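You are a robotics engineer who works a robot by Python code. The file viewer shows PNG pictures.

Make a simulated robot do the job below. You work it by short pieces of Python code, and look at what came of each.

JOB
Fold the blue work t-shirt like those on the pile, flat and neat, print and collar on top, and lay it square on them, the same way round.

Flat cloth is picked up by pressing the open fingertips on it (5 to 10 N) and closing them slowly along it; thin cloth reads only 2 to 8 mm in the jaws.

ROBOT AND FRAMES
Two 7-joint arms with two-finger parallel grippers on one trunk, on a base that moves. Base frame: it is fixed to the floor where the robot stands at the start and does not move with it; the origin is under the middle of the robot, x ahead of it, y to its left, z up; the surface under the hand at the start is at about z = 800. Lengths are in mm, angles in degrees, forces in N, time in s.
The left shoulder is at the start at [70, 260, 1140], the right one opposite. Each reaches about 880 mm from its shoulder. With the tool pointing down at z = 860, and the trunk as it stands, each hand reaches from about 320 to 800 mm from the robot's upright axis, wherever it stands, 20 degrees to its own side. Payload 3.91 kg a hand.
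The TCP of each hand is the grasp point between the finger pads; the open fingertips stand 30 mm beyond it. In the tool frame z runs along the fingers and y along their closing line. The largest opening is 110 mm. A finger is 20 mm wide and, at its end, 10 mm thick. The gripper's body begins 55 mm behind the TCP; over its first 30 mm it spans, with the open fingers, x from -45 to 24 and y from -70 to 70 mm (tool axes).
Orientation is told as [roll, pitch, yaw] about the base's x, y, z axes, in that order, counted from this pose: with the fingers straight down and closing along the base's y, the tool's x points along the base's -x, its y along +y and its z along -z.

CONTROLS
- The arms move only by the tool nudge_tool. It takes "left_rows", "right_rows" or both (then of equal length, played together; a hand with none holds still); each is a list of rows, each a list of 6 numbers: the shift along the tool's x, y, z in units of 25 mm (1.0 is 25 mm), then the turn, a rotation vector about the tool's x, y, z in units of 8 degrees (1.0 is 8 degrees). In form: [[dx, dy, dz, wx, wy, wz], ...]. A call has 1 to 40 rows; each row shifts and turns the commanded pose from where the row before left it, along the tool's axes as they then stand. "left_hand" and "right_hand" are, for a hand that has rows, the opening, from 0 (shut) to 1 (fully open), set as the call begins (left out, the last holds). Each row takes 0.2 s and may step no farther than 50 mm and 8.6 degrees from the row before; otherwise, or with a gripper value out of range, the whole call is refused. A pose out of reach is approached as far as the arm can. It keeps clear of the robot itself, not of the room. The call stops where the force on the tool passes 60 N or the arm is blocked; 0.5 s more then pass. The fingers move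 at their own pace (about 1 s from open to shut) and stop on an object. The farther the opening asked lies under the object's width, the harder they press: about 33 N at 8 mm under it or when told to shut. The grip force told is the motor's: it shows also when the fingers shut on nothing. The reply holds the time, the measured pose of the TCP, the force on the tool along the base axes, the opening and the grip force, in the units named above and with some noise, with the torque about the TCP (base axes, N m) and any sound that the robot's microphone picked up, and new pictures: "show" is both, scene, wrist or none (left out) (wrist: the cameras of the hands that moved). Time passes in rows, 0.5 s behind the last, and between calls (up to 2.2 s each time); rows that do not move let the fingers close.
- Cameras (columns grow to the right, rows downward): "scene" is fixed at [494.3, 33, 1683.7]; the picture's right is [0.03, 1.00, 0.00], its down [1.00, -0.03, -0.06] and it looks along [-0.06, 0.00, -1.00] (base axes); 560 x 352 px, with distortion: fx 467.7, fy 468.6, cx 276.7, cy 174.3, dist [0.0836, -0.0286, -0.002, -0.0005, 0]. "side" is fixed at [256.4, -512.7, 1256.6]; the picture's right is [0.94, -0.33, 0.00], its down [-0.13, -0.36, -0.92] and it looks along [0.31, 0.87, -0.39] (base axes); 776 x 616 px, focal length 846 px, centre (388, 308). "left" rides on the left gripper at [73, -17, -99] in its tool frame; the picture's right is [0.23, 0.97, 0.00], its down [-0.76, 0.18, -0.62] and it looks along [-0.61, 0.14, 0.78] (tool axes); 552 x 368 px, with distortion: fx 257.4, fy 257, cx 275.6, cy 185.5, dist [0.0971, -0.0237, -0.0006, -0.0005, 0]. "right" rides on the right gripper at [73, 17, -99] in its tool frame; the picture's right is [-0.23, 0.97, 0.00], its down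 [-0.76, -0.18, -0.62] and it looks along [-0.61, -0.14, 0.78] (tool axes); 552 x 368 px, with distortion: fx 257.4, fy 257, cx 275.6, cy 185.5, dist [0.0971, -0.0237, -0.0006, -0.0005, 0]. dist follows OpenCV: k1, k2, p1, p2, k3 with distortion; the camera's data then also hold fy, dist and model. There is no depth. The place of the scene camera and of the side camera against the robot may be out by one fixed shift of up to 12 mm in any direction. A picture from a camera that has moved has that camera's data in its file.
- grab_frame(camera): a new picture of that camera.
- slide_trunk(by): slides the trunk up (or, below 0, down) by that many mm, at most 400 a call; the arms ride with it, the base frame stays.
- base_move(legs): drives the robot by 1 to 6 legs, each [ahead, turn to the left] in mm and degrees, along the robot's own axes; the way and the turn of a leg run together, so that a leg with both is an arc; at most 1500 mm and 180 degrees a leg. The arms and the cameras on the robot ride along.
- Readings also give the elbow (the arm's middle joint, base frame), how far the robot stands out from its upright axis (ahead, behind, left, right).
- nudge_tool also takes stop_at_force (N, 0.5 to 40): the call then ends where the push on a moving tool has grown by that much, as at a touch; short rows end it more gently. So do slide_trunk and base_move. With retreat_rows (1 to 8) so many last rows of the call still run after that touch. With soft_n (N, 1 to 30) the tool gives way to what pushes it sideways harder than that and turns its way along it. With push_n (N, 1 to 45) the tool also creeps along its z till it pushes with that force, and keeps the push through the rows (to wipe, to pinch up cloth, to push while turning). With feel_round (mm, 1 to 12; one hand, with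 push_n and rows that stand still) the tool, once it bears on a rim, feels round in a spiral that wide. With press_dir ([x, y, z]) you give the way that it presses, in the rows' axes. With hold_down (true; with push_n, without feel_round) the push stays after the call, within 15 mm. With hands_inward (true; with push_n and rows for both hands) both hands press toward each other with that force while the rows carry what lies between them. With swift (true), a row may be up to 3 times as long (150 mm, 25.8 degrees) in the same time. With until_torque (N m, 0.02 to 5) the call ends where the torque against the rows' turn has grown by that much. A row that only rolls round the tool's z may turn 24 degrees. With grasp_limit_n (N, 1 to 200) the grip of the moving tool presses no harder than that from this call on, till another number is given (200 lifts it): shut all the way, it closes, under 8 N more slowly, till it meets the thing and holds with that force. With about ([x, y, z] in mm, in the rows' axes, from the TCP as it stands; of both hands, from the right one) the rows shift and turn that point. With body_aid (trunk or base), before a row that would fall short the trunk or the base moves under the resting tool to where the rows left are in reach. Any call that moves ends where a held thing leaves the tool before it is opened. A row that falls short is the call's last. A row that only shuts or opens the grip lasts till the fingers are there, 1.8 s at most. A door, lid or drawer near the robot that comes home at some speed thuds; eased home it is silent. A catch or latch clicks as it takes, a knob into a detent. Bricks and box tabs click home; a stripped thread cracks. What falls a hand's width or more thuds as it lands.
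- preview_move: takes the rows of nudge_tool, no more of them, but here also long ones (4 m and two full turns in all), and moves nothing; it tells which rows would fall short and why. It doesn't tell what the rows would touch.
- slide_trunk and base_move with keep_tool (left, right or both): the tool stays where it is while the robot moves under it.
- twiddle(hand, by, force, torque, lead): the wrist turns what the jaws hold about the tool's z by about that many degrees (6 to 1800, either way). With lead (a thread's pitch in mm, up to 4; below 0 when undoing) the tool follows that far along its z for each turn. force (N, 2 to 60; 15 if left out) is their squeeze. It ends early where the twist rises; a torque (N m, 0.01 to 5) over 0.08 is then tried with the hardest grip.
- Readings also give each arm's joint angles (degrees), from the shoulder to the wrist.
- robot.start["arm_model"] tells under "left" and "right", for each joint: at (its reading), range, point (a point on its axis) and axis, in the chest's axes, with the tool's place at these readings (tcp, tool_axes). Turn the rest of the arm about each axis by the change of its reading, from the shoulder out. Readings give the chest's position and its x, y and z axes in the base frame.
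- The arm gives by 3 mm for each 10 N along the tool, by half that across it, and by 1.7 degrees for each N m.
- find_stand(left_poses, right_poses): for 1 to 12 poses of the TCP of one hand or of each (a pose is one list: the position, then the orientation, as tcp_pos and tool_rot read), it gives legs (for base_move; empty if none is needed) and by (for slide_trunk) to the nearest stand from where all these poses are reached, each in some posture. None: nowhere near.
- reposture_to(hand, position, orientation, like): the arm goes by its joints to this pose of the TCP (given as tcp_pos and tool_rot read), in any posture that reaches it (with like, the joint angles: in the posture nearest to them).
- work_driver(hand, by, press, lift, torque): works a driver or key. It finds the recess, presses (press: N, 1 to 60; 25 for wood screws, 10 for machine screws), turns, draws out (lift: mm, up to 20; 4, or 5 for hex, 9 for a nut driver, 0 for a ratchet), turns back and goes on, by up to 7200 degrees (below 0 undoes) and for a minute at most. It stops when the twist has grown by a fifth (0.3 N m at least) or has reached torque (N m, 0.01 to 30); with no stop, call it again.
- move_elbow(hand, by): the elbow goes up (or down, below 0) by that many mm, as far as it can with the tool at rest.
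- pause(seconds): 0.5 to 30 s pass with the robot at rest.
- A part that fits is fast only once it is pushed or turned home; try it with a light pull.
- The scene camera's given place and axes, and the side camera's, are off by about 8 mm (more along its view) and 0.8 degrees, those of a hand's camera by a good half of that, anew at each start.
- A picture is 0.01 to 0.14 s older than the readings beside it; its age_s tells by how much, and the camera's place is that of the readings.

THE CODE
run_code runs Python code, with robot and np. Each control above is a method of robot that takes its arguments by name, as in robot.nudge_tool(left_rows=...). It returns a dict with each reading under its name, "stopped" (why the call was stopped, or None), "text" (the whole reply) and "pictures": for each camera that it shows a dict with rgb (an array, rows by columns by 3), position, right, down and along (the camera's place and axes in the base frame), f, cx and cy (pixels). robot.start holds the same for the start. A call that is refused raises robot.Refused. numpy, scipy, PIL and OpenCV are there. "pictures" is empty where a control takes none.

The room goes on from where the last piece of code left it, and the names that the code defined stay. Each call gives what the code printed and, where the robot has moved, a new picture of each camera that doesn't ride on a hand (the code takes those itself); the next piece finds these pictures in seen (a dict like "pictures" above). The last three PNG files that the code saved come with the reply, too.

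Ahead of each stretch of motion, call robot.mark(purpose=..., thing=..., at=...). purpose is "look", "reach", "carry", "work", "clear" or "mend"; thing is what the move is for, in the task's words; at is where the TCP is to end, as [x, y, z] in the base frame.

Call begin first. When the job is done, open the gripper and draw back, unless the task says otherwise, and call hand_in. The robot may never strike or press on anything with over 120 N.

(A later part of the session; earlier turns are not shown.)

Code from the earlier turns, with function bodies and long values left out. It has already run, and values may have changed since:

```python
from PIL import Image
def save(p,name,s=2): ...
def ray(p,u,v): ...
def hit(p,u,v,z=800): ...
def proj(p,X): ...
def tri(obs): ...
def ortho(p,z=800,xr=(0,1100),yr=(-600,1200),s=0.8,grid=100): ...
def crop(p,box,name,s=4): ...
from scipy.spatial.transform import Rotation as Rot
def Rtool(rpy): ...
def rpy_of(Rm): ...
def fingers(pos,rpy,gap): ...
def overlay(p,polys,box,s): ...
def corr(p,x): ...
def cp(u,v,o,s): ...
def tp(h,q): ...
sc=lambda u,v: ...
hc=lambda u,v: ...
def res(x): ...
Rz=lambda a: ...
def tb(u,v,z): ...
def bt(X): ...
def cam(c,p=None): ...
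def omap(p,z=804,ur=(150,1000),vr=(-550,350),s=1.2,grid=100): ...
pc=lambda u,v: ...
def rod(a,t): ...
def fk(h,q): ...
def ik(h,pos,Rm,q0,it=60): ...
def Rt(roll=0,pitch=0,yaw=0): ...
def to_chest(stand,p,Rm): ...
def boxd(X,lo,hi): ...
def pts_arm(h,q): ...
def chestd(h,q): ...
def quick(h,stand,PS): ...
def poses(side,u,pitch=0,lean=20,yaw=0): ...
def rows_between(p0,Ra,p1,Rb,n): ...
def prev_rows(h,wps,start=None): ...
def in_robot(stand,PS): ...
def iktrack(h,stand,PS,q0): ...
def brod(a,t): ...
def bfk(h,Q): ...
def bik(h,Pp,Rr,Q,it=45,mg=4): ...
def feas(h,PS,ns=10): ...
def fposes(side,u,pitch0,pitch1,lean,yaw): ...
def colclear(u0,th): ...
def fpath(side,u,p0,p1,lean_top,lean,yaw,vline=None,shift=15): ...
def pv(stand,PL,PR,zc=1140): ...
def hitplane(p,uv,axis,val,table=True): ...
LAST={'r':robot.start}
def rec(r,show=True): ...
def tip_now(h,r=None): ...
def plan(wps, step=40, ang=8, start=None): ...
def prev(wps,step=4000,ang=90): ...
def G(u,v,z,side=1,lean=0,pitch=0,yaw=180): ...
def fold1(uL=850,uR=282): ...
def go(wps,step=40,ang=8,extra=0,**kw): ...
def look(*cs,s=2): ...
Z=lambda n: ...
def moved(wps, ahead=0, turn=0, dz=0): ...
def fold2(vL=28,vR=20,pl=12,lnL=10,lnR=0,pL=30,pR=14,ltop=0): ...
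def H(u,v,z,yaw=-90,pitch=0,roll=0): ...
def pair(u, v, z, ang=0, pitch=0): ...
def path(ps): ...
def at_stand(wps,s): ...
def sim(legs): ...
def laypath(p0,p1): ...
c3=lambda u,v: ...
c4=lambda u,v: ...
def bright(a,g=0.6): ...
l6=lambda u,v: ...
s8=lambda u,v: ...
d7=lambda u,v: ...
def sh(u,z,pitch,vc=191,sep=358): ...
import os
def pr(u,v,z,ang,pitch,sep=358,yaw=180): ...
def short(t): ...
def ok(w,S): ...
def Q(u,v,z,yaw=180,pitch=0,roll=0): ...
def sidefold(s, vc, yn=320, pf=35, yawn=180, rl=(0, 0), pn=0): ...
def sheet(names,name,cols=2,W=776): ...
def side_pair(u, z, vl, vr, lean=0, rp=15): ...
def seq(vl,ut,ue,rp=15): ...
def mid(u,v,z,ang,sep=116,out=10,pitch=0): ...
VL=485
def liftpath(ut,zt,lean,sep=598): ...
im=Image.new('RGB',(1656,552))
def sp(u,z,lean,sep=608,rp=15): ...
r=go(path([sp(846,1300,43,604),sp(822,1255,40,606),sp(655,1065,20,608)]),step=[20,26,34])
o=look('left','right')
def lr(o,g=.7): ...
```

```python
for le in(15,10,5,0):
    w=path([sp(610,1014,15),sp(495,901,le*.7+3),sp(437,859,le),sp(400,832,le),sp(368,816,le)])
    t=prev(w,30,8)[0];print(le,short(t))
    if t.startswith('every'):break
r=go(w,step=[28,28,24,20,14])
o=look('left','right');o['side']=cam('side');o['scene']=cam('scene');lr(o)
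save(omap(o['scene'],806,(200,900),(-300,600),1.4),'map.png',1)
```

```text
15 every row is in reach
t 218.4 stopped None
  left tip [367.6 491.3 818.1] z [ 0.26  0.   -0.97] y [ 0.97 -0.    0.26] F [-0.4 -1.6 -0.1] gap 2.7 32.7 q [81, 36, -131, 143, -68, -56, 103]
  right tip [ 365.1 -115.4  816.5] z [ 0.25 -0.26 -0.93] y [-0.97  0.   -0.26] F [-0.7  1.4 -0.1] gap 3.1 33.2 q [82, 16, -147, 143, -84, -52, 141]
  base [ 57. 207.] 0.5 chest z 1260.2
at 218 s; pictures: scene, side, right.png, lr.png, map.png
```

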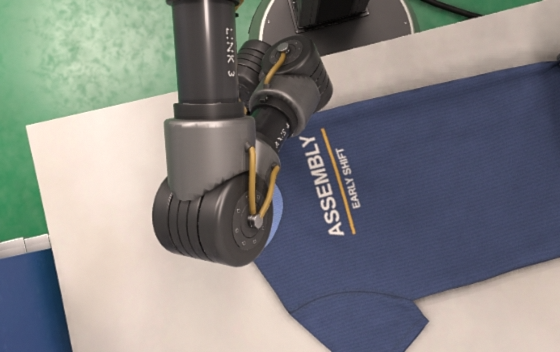

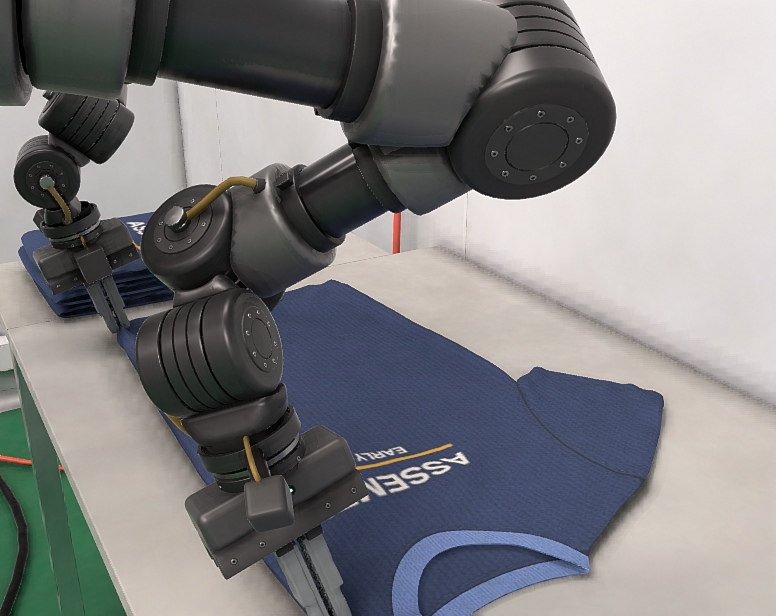

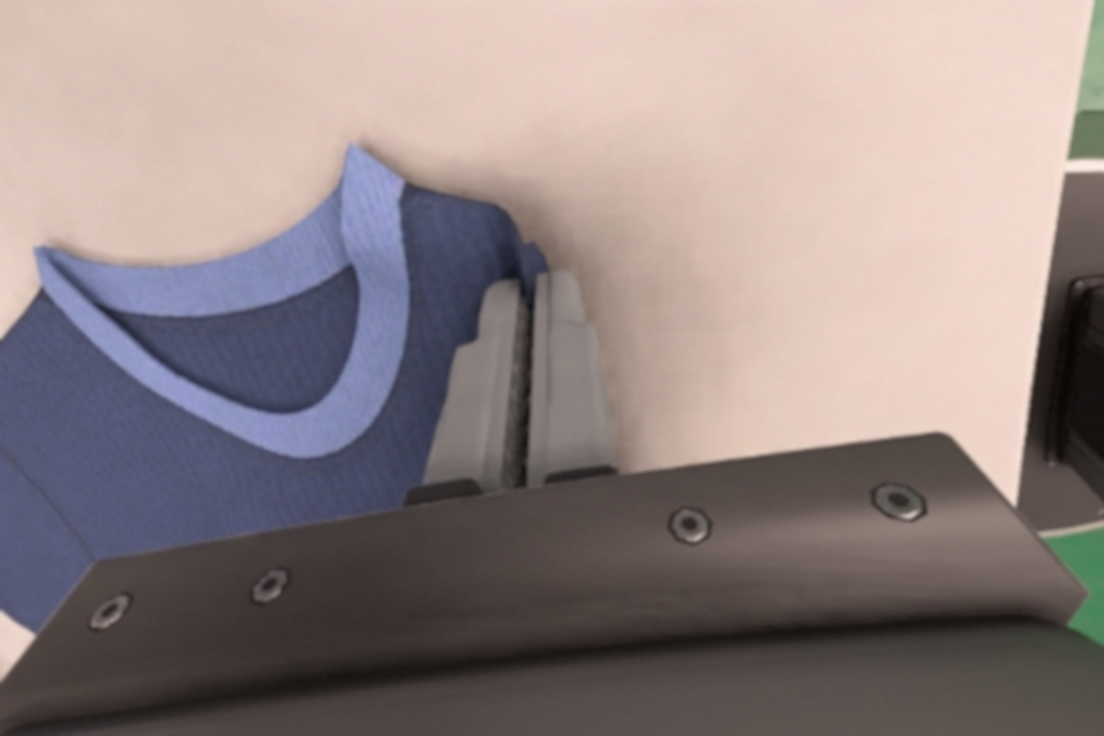

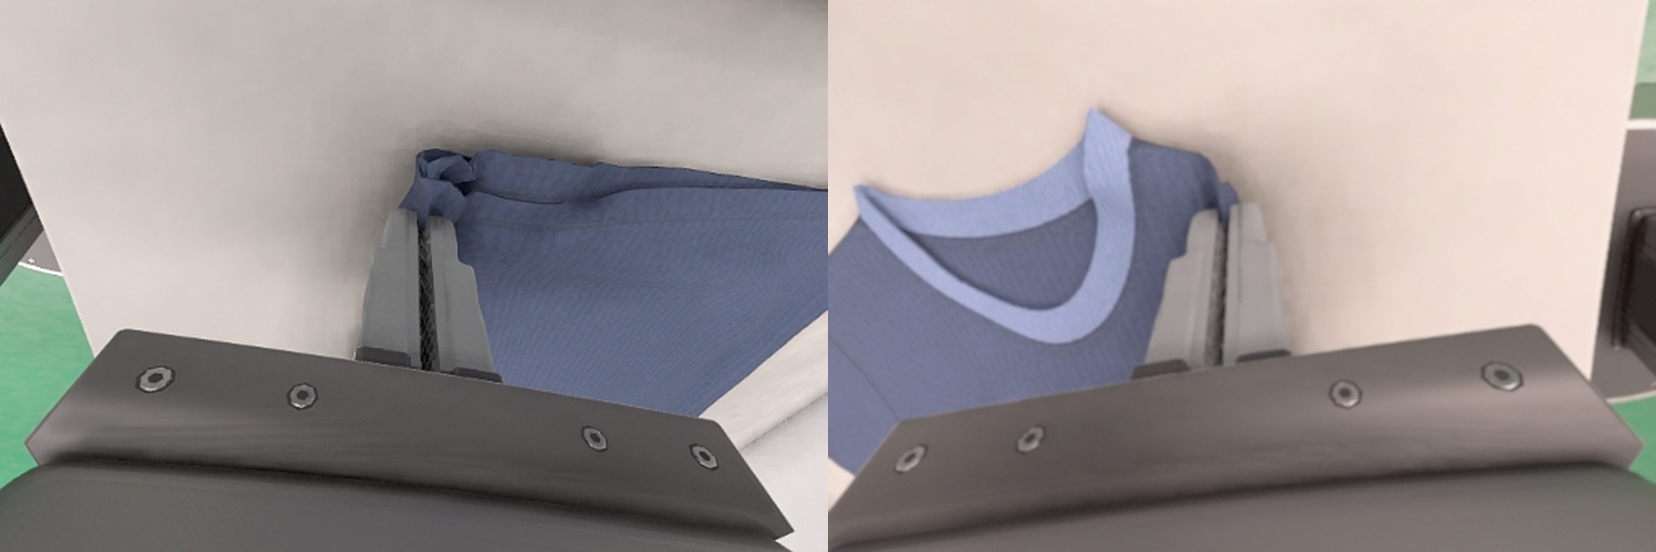

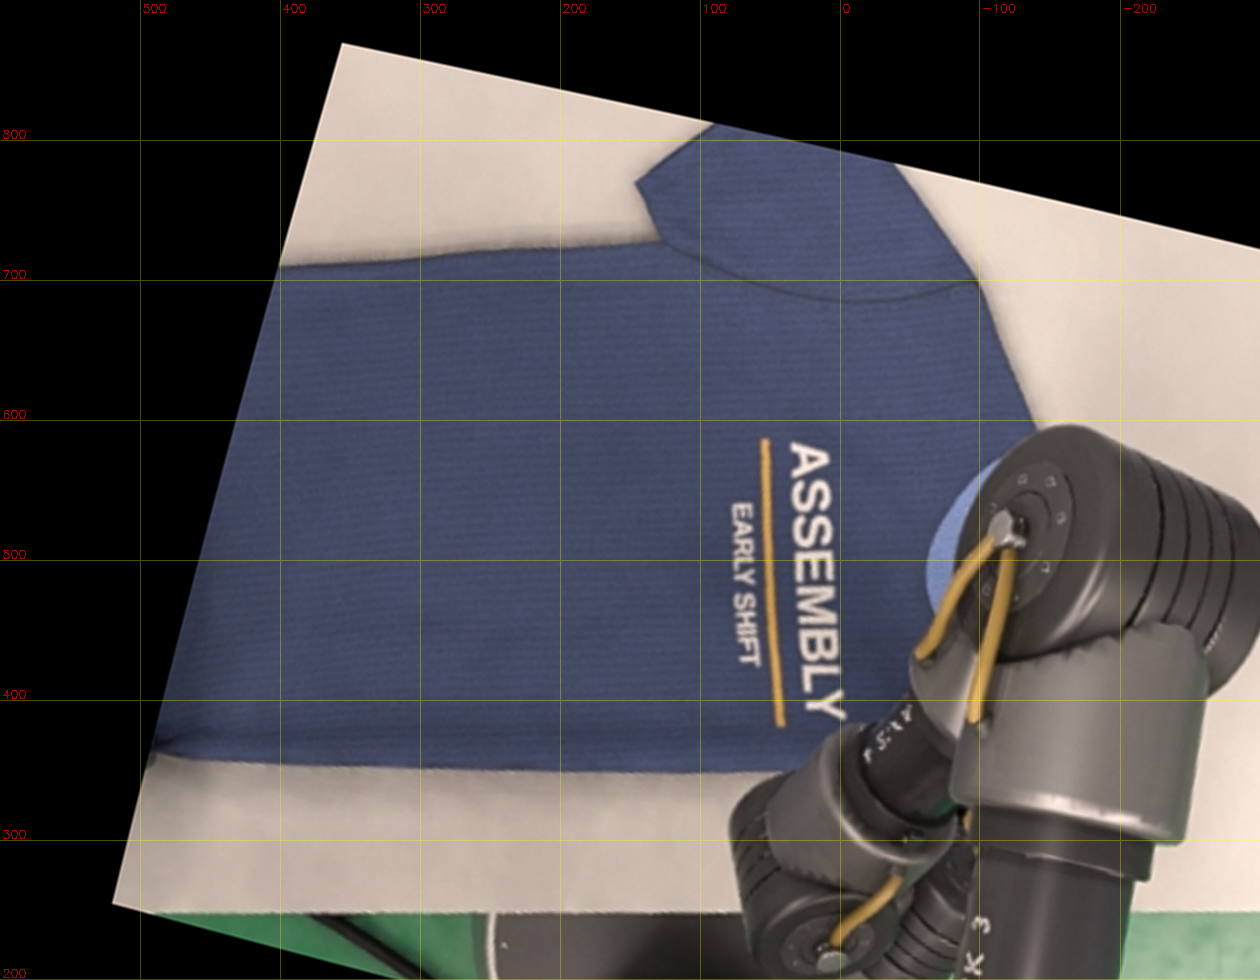

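```python
L_=o['left']
crop(bright(L_['rgb'],.55),(250,80,370,170),'lc.png',9)
save(bright(omap(L_,806,(320,760),(330,600),2.4,50),.65),'ol.png',1)
print([hitplane(o['side'],uv,2,805).tolist() for uv in[(333,281),(345,284),(288,290),(420,325),(518,381),(663,395),(590,570),(643,477)]])
pv=np.array(Image.open('pics/'+[f for f in sorted(os.listdir('pics'),key=lambda f:int(f.split('_')[0])) if f.endswith('left.png')][-2]).convert('RGB'))
crop(bright(pv,.55),(200,10,330,160),'lc2.png',6)
```

```text
[[706.0, 536.0, 805.0], [715.0, 515.0, 805.0], [631.0, 537.0, 805.0], [727.0, 325.0, 805.0], [735.0, 129.0, 805.0], [852.0, 18.0, 805.0], [574.0, -158.0, 805.0], [710.0, -86.0, 805.0]]
at 218 s; pictures: lc.png, ol.png, lc2.png
```

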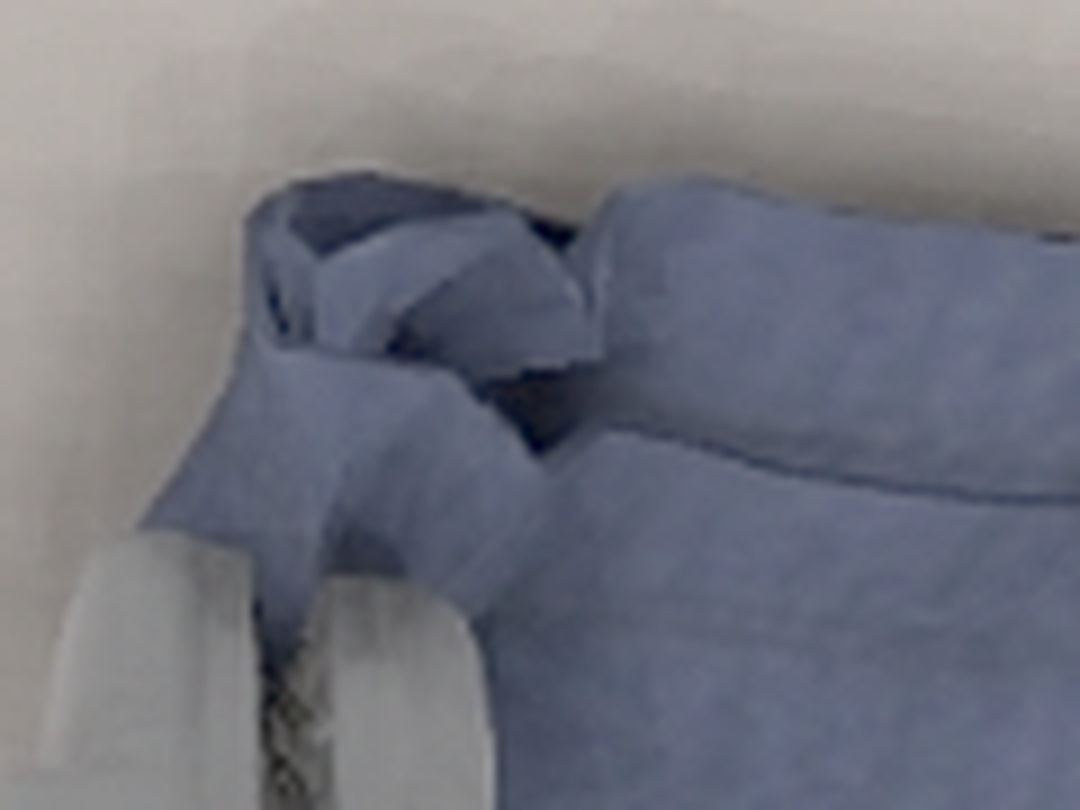

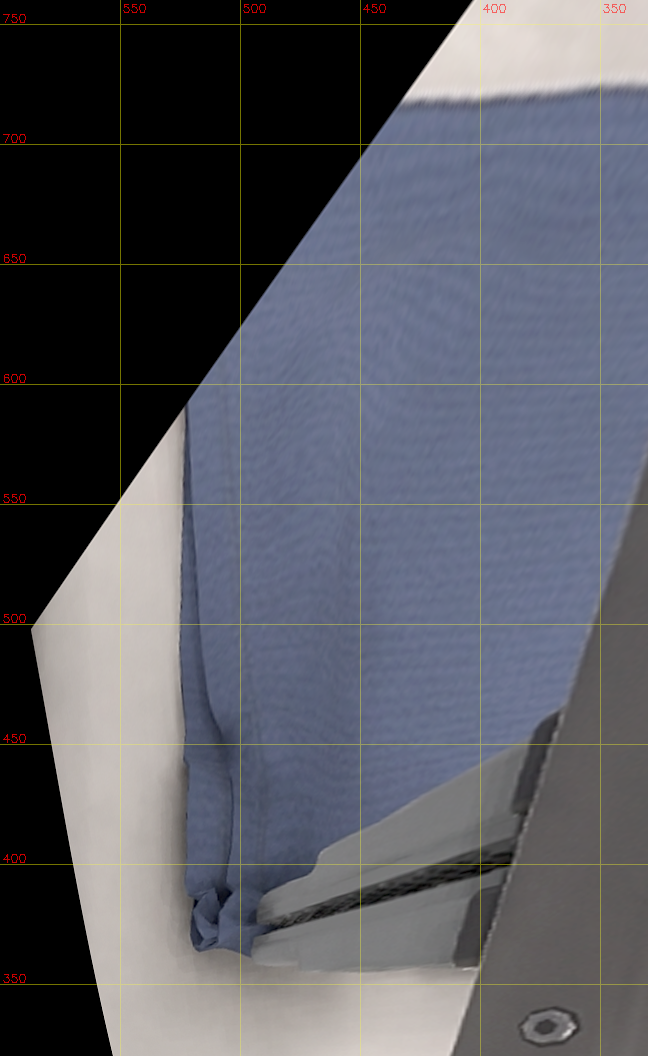

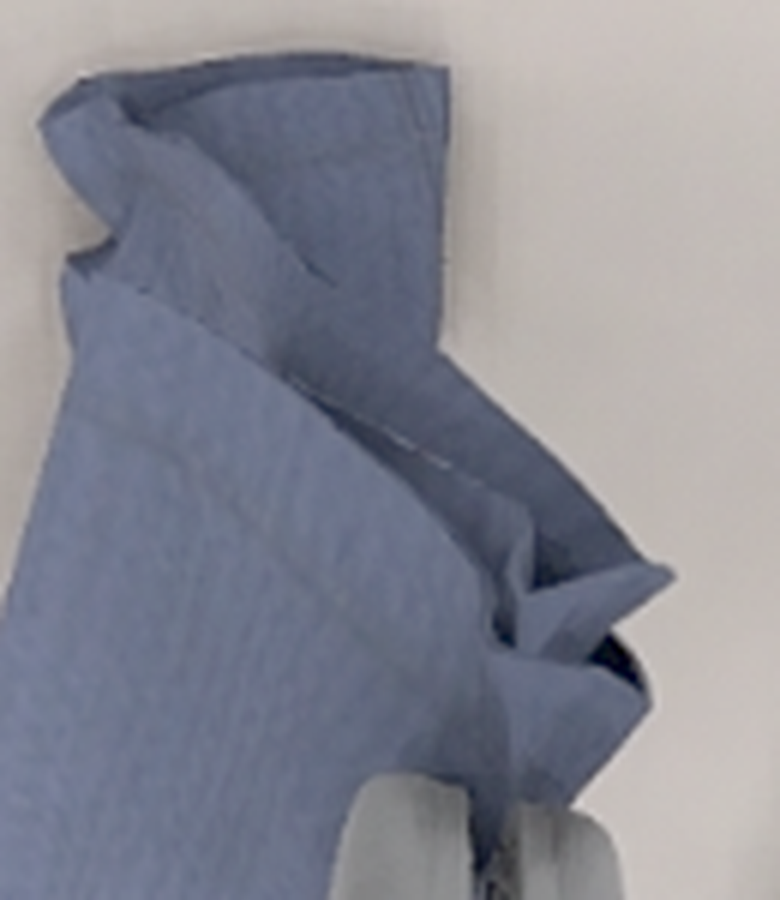

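```python
robot.mark(purpose='reach',thing='blue work t-shirt (left fold line, at hem and shoulder)',at=[float(x) for x in tb(603,492,905)])
w=path([sp(362,817,15),sp(357,817,15),sp(357,818,15),sp(362,880,8,rp=10),dict(left=H(603,492,885,-90+2),right=H(620,-108,885,90+2))])
r=go(w,step=[10,10,10,32,45],left_hand=0.37,right_hand=0.37)
o=look('left','right');o['side']=cam('side');o['scene']=cam('scene');lr(o)
save(bright(omap(o['left'],806,(320,760),(330,600),2.2,50),.65),'ol.png',1)
save(bright(omap(o['right'],806,(320,800),(-220,100),2.2,50),.65),'or.png',1)
im=Image.new('RGB',(1320,1060));im.paste(Image.open('ol.png'),(0,88));im.paste(Image.open('or.png'),(610,0));im.save('olr.png')
lr(o);save(omap(o['scene'],806,(200,900),(-300,600),1.4),'map.png',1)
```

```text
NOT RUN: left hand would fall short: row 4, 5 (row 4: joint 3, 4 at its end (1 is at the shoulder); short by 26.0 mm and 3.0 degrees; another posture of the arm reaches the last pose; with body_aid the robot looks for a place from which the rows are in reach)
right hand would fall short: row 2, 4, 5 (row 2: joint 3, 4, 5 at its end (1 is at the shoulder); short by 6.0 mm and 0.0 degrees; another posture of the arm reaches the last pose; with body_aid the robot looks for a place from which the rows are in reach)
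at 218 s; pictures: scene, side, olr.png, lr.png, map.png
```

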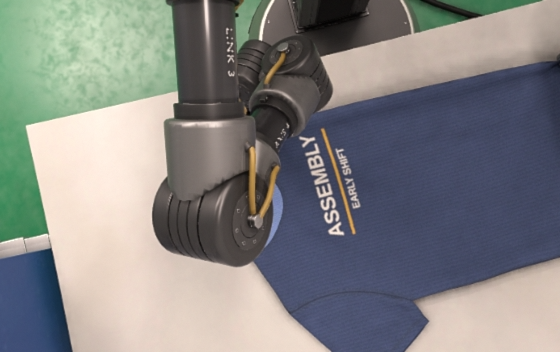

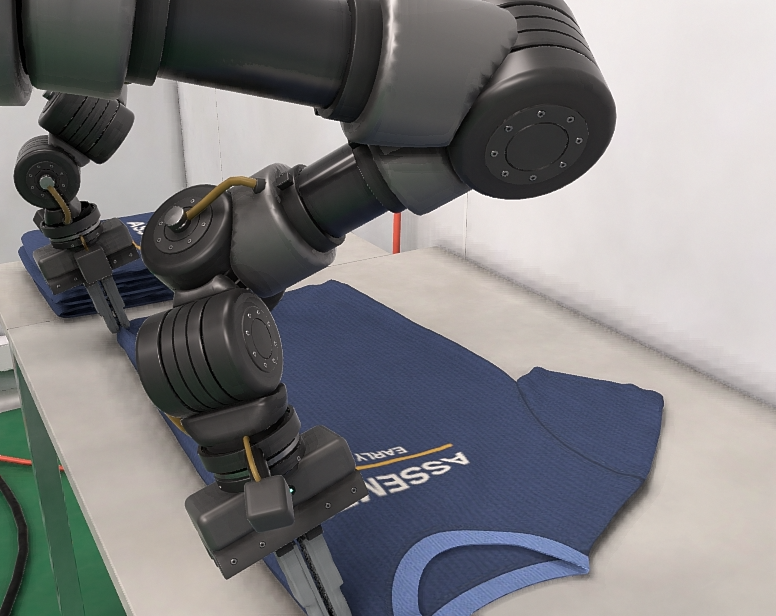

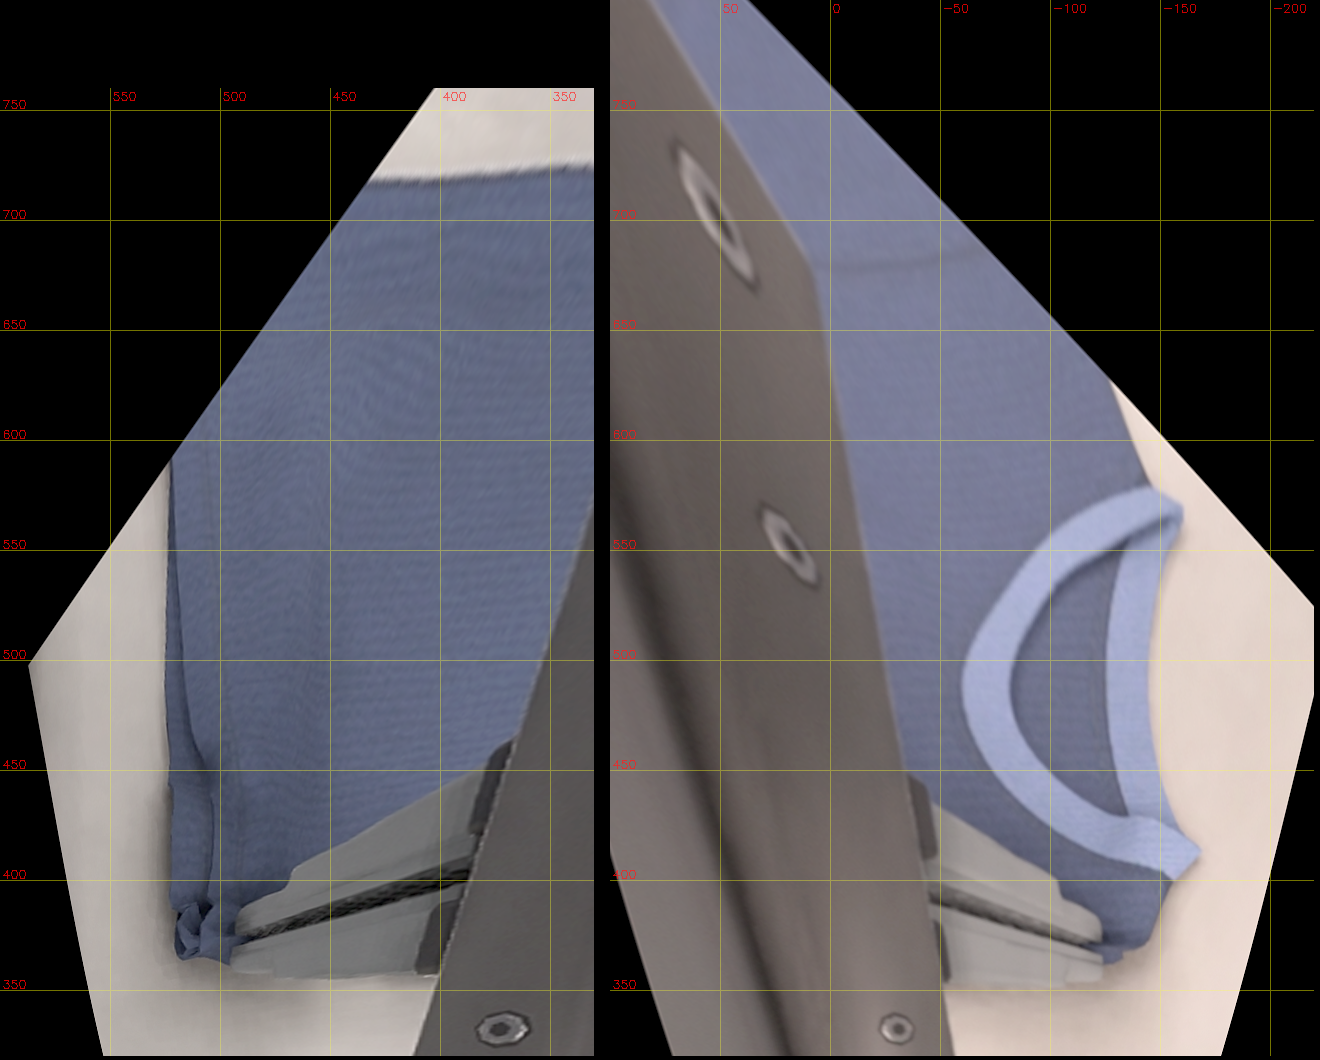

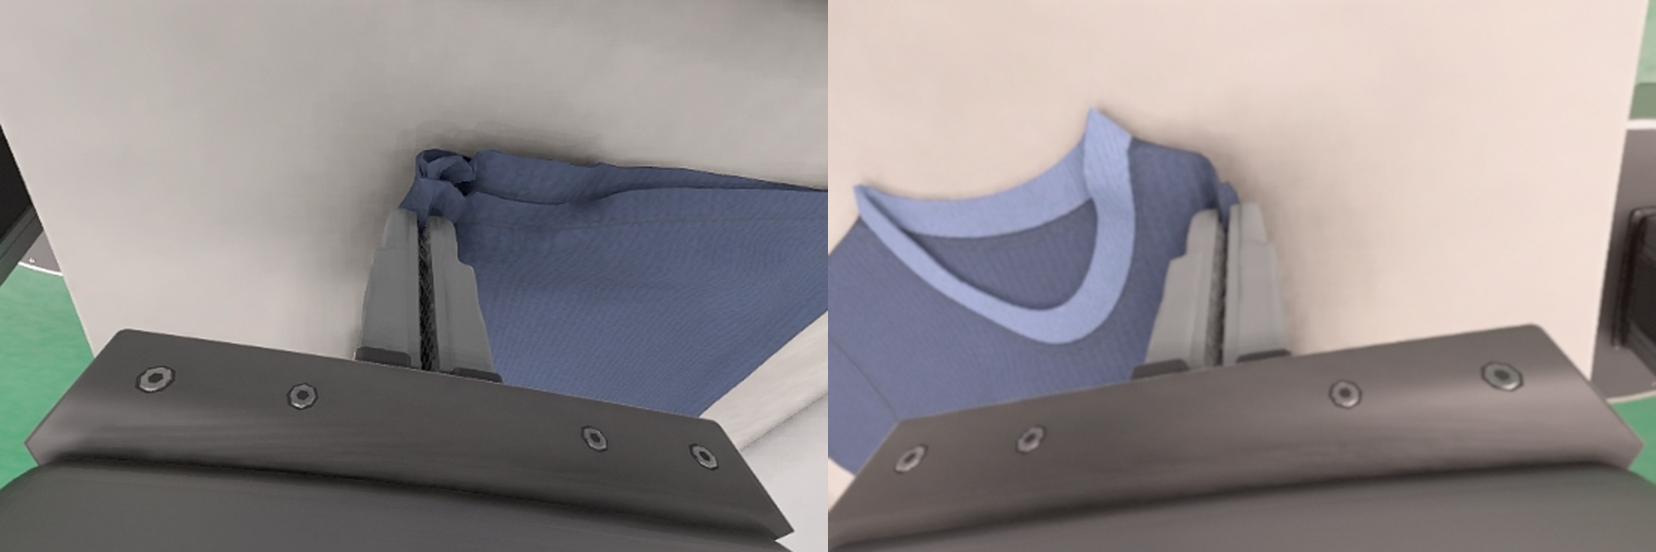

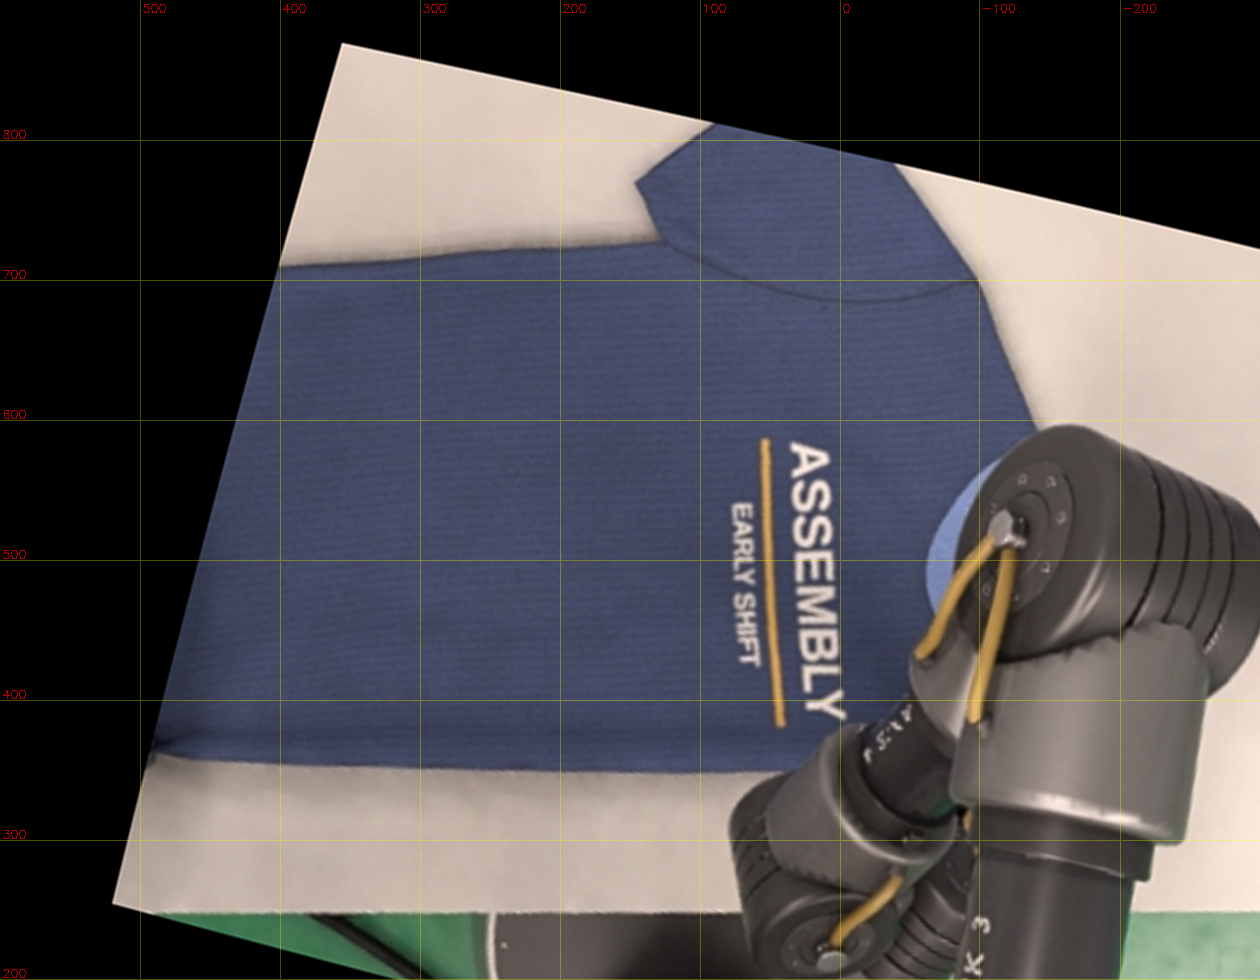

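```python
w=path([sp(363,817,13),sp(360,817,11),sp(360,818,10),sp(366,872,-3,rp=8),dict(left=H(603,492,885,-90+2),right=H(620,-108,885,90+2))])
r=go(w,step=[10,10,10,32,45],left_hand=0.37,right_hand=0.37)
def olr(o,z=806,ur=(320,780),vl=(330,600),vr=(-220,100),s=2.2):
    a=Image.fromarray(bright(omap(o['left'],z,ur,vl,s,50),.65));b=Image.fromarray(bright(omap(o['right'],z,ur,vr,s,50),.65))
    im=Image.new('RGB',(a.width+b.width+10,a.height));im.paste(a,(0,0));im.paste(b,(a.width+10,0));im.save('olr.png')
if r:
    o=look('left','right');o['side']=cam('side');o['scene']=cam('scene')
    olr(o);lr(o);save(omap(o['scene'],806,(200,900),(-300,600),1.4),'map.png',1)
```

```text
t 221.9 stopped None
  left tip [603.3 490.9 883.9] z [-0. -0. -1.] y [ 1.    0.04 -0.  ] F [-0.6 -0.8  0.2] gap 40.9 0.0 q [97, 31, -121, 92, -63, 5, 62]
  right tip [ 621.5 -110.1  887. ] z [-0. -0. -1.] y [-1.   -0.03  0.  ] F [-0.6  0.4  0.4] gap 40.6 0.1 q [98, 34, -124, 88, -61, 8, 52]
  base [ 57. 207.] 0.5 chest z 1260.7
at 222 s; pictures: scene, side, olr.png, lr.png, map.png
```

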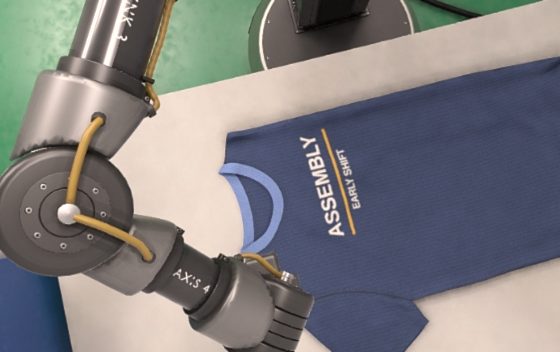

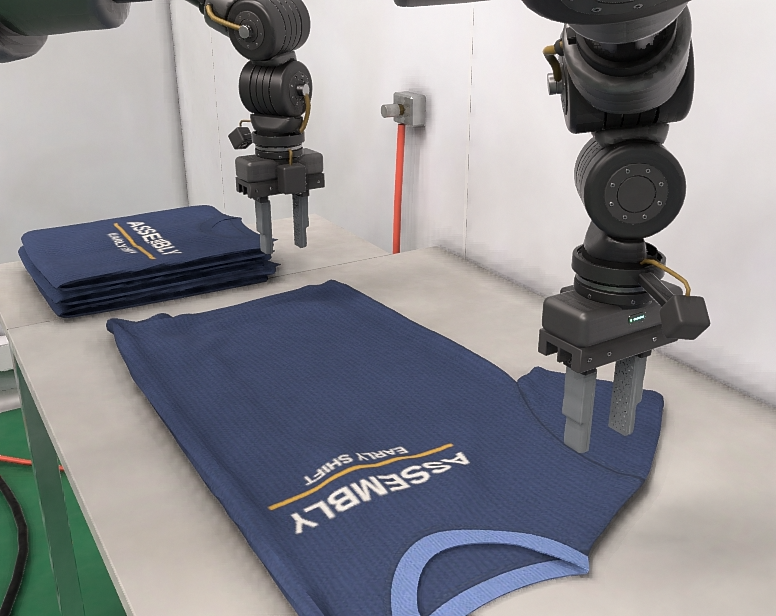

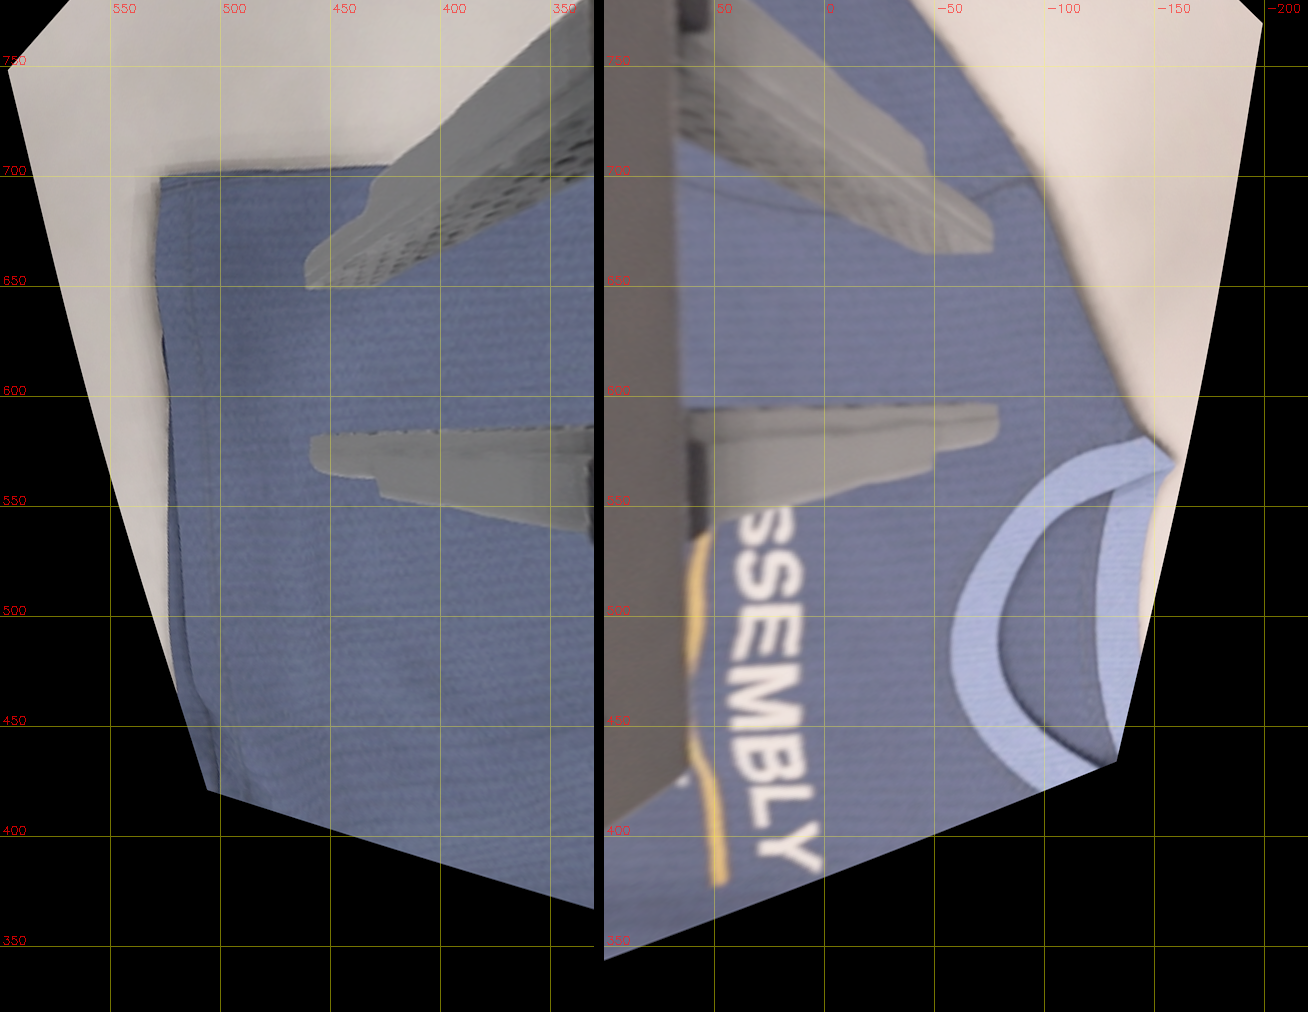

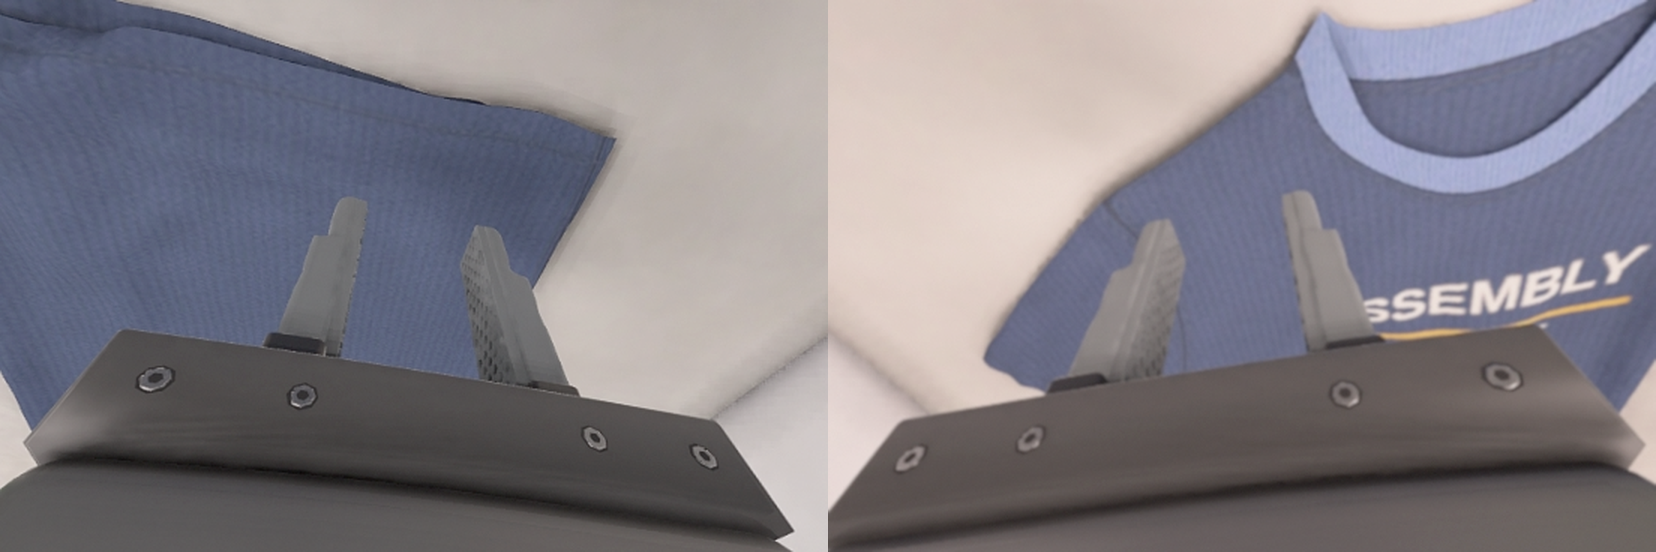

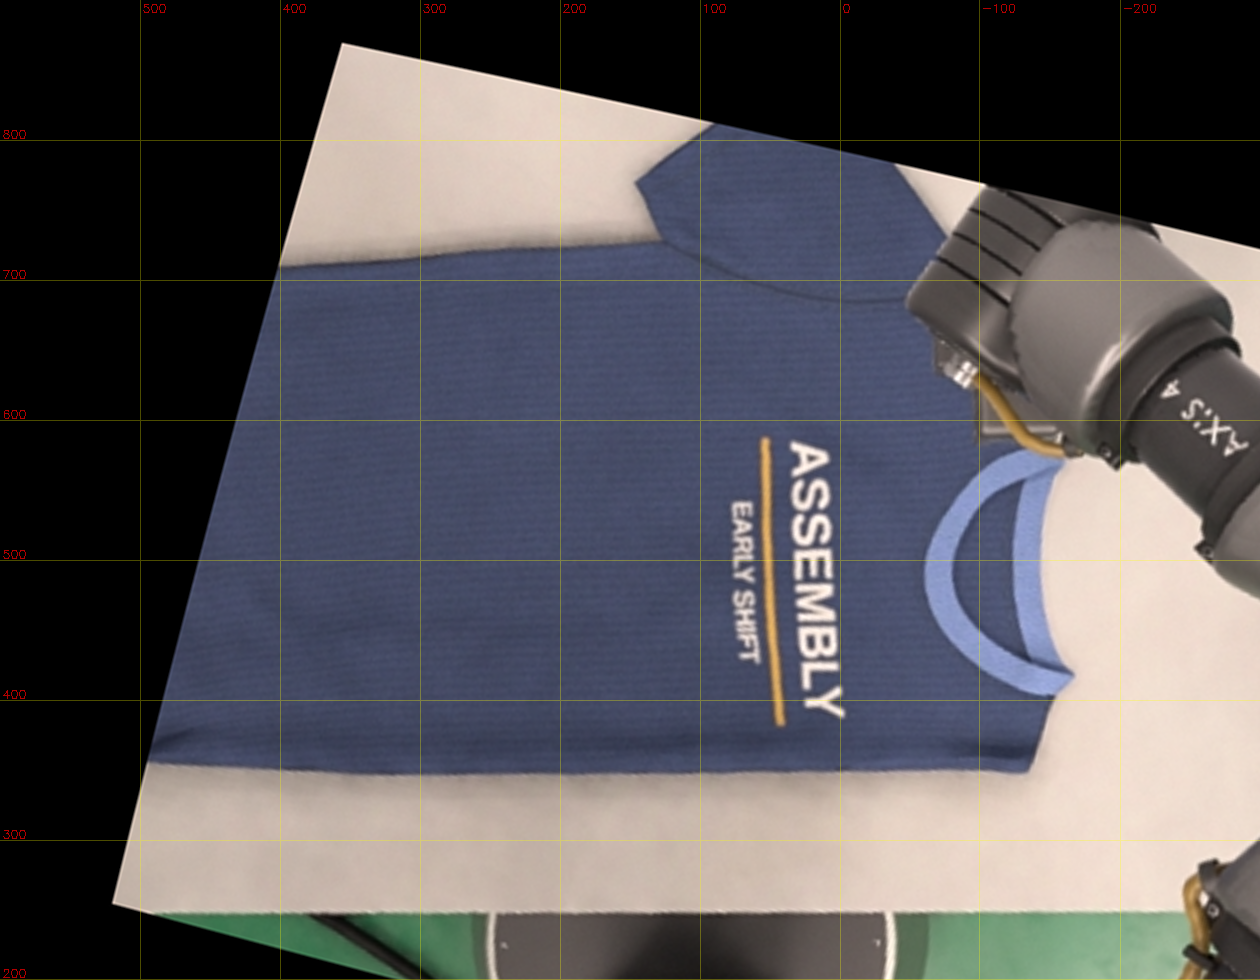

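```python
PL,PR=np.array([587,494.]),np.array([615,-103.])
r=go(path([dict(left=H(*PL,830,-87.3),right=H(*PR,830,92.7)),dict(left=H(*PL,812,-87.3),right=H(*PR,812,92.7))]),step=[28,18])
for h,P_ in(('left',PL),('right',PR)):print(h,(tip_now(h)[0][:2]-P_).round(1))
r=go(path([dict(left=H(*PL,804,-87.3),right=H(*PR,804,92.7))]),step=9,extra=3,push_n=7)
r=rec(robot.nudge_tool(left_rows=Z(7),right_rows=Z(7),left_hand=0,right_hand=0,push_n=7,grasp_limit_n=60))
o=look('left','right');o['side']=cam('side');o['scene']=cam('scene')
save(omap(o['scene'],806,(200,900),(-300,600),1.0),'map.png',1);lr(o)
for f in('left.png','right.png'):os.remove(f)
```

```text
t 223.2 stopped None
  left tip [587.3 495.3 809.3] z [-0.01 -0.   -1.  ] y [ 1.    0.04 -0.01] F [-0.6 -0.2 -0.3] gap 40.9 0.1 q [88, 31, -122, 89, -58, -1, 60]
  right tip [ 615.3 -101.2  810.2] z [ 0. -0. -1.] y [-1.   -0.05 -0.  ] F [-0.2 -0.6  0.1] gap 40.6 0.2 q [89, 32, -124, 84, -55, 3, 50]
  base [ 57. 207.] 0.5 chest z 1260.7
left [0.3 1.3]
right [0.3 1.8]
t 224.2 stopped None
  left tip [585.4 494.2 803.1] z [-0.    0.01 -1.  ] y [1.   0.05 0.  ] F [0.6 2.3 6.9] gap 40.9 0.0 q [87, 30, -122, 88, -57, -2, 61]
  right tip [ 614.6 -104.3  802. ] z [ 0.01 -0.   -1.  ] y [-1.   -0.05 -0.01] F [ 0.6 -1.5  9.3] gap 41.1 0.0 q [88, 32, -125, 82, -54, 3, 49]
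  base [ 57. 207.] 0.5 chest z 1261.9
t 230.6 stopped None
  left tip [585.4 493.6 803.2] z [ 0.01  0.01 -1.  ] y [1.   0.05 0.01] F [-1.3  1.4  9.1] gap 4.0 8.4 q [87, 31, -121, 89, -57, -2, 61]
  right tip [ 614.4 -104.1  802.1] z [ 0.  0. -1.] y [-1.   -0.05 -0.  ] F [ 0.2 -0.5  6.5] gap 4.1 7.2 q [88, 32, -124, 82, -55, 3, 49]
  base [ 57. 207.] 0.5 chest z 1261.7
at 231 s; pictures: scene, side, map.png, lr.png
```

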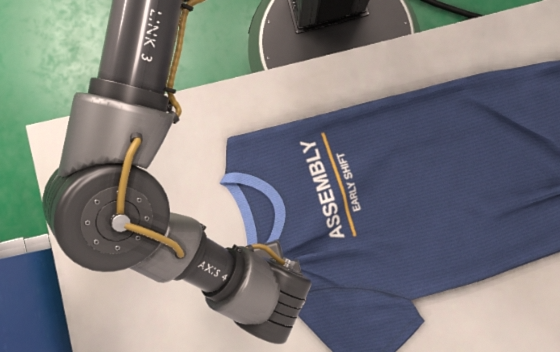

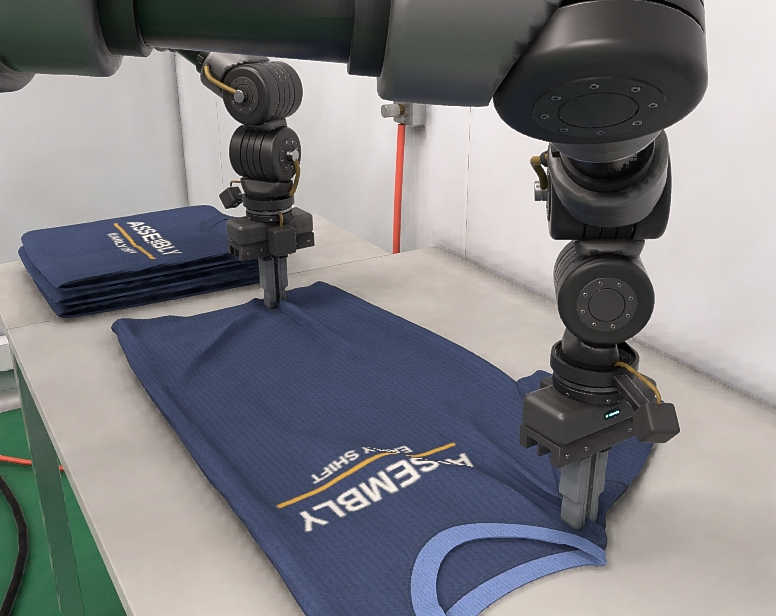

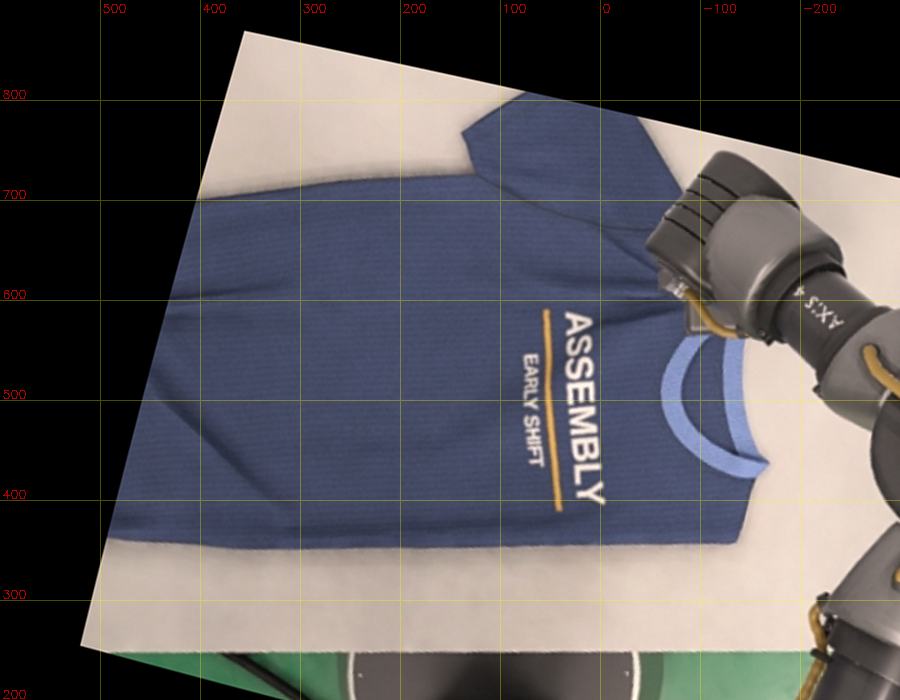

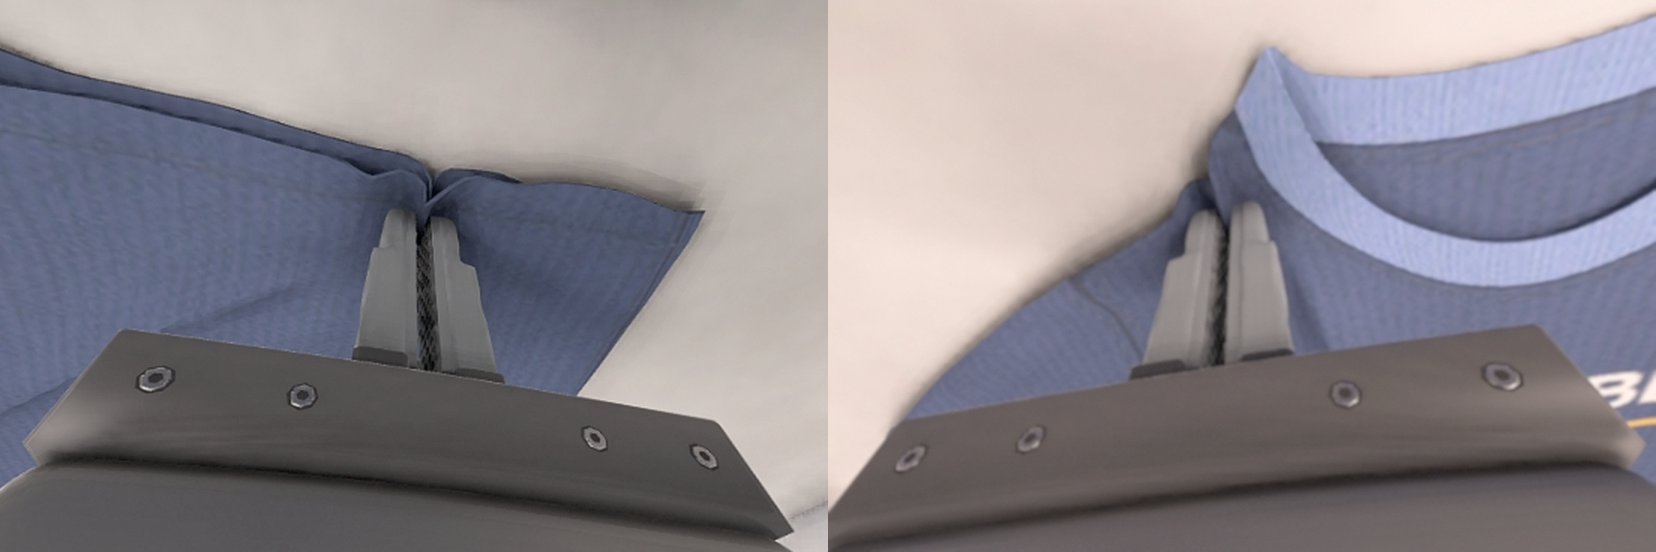

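```python
DL=599.
def ridge(ul,zl,ur,zr,vm,lean,D=None):
    D=D or DL;dv=np.sqrt(D**2-(ul-ur)**2-(zl-zr)**2)
    a=np.degrees(np.arctan2(ur-ul,dv));t=np.degrees(np.arcsin((zl-zr)/D))
    B=Rz(a)@Rot.from_euler('x',t,degrees=True).as_matrix()@Rot.from_euler('y',-lean,degrees=True).as_matrix()
    return dict(left=(np.array([ul,vm+dv/2,zl]),B@Rt(0,0,-90)),right=(np.array([ur,vm-dv/2,zr]),B@Rt(0,0,90)))
wu=path([ridge(585,806,614,806,195,0),ridge(573,828,602,828,195,-3),ridge(490,915,495,940,195,-10),ridge(395,1012,376,1060,195,-16)])
wd=path([ridge(430,972,392,1014,192,-16),ridge(515,889,502,901,186,-15),ridge(560,854,552,859,182,-15),ridge(593,831,585,832,179,-15),ridge(615,816,607,816,178,-15)])
t=prev({h:wu[h]+wd[h] for h in wu},30,8)[0];print(short(t))
if t.startswith('every'):
    robot.mark(purpose='work',thing='blue work t-shirt (fold the left side under)',at=[float(x) for x in tb(623,478,845)])
    r=go(wu,step=[5,14,28,28],grasp_limit_n=200)
    o=look('left','right');o['side']=cam('side');o['scene']=cam('scene');lr(o)
    for f in('left.png','right.png'):os.remove(f)
```

```text
every row is in reach
t 234.8 stopped None
  left tip [ 397.6  494.1 1009.9] z [-0.28 -0.07 -0.96] y [ 0.96 -0.06 -0.28] F [ 0.5 -0.2 -0.7] gap 3.9 7.2 q [114, 46, -116, 133, -71, 23, 82]
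  right tip [ 377.  -102.2 1055.8] z [-0.28 -0.06 -0.96] y [-0.96  0.06  0.28] F [-0.   1.3 -1.6] gap 3.8 6.4 q [127, 45, -122, 139, -73, 30, 91]
  base [ 57. 207.] 0.5 chest z 1259.9
at 236 s; pictures: scene, side, lr.png
```

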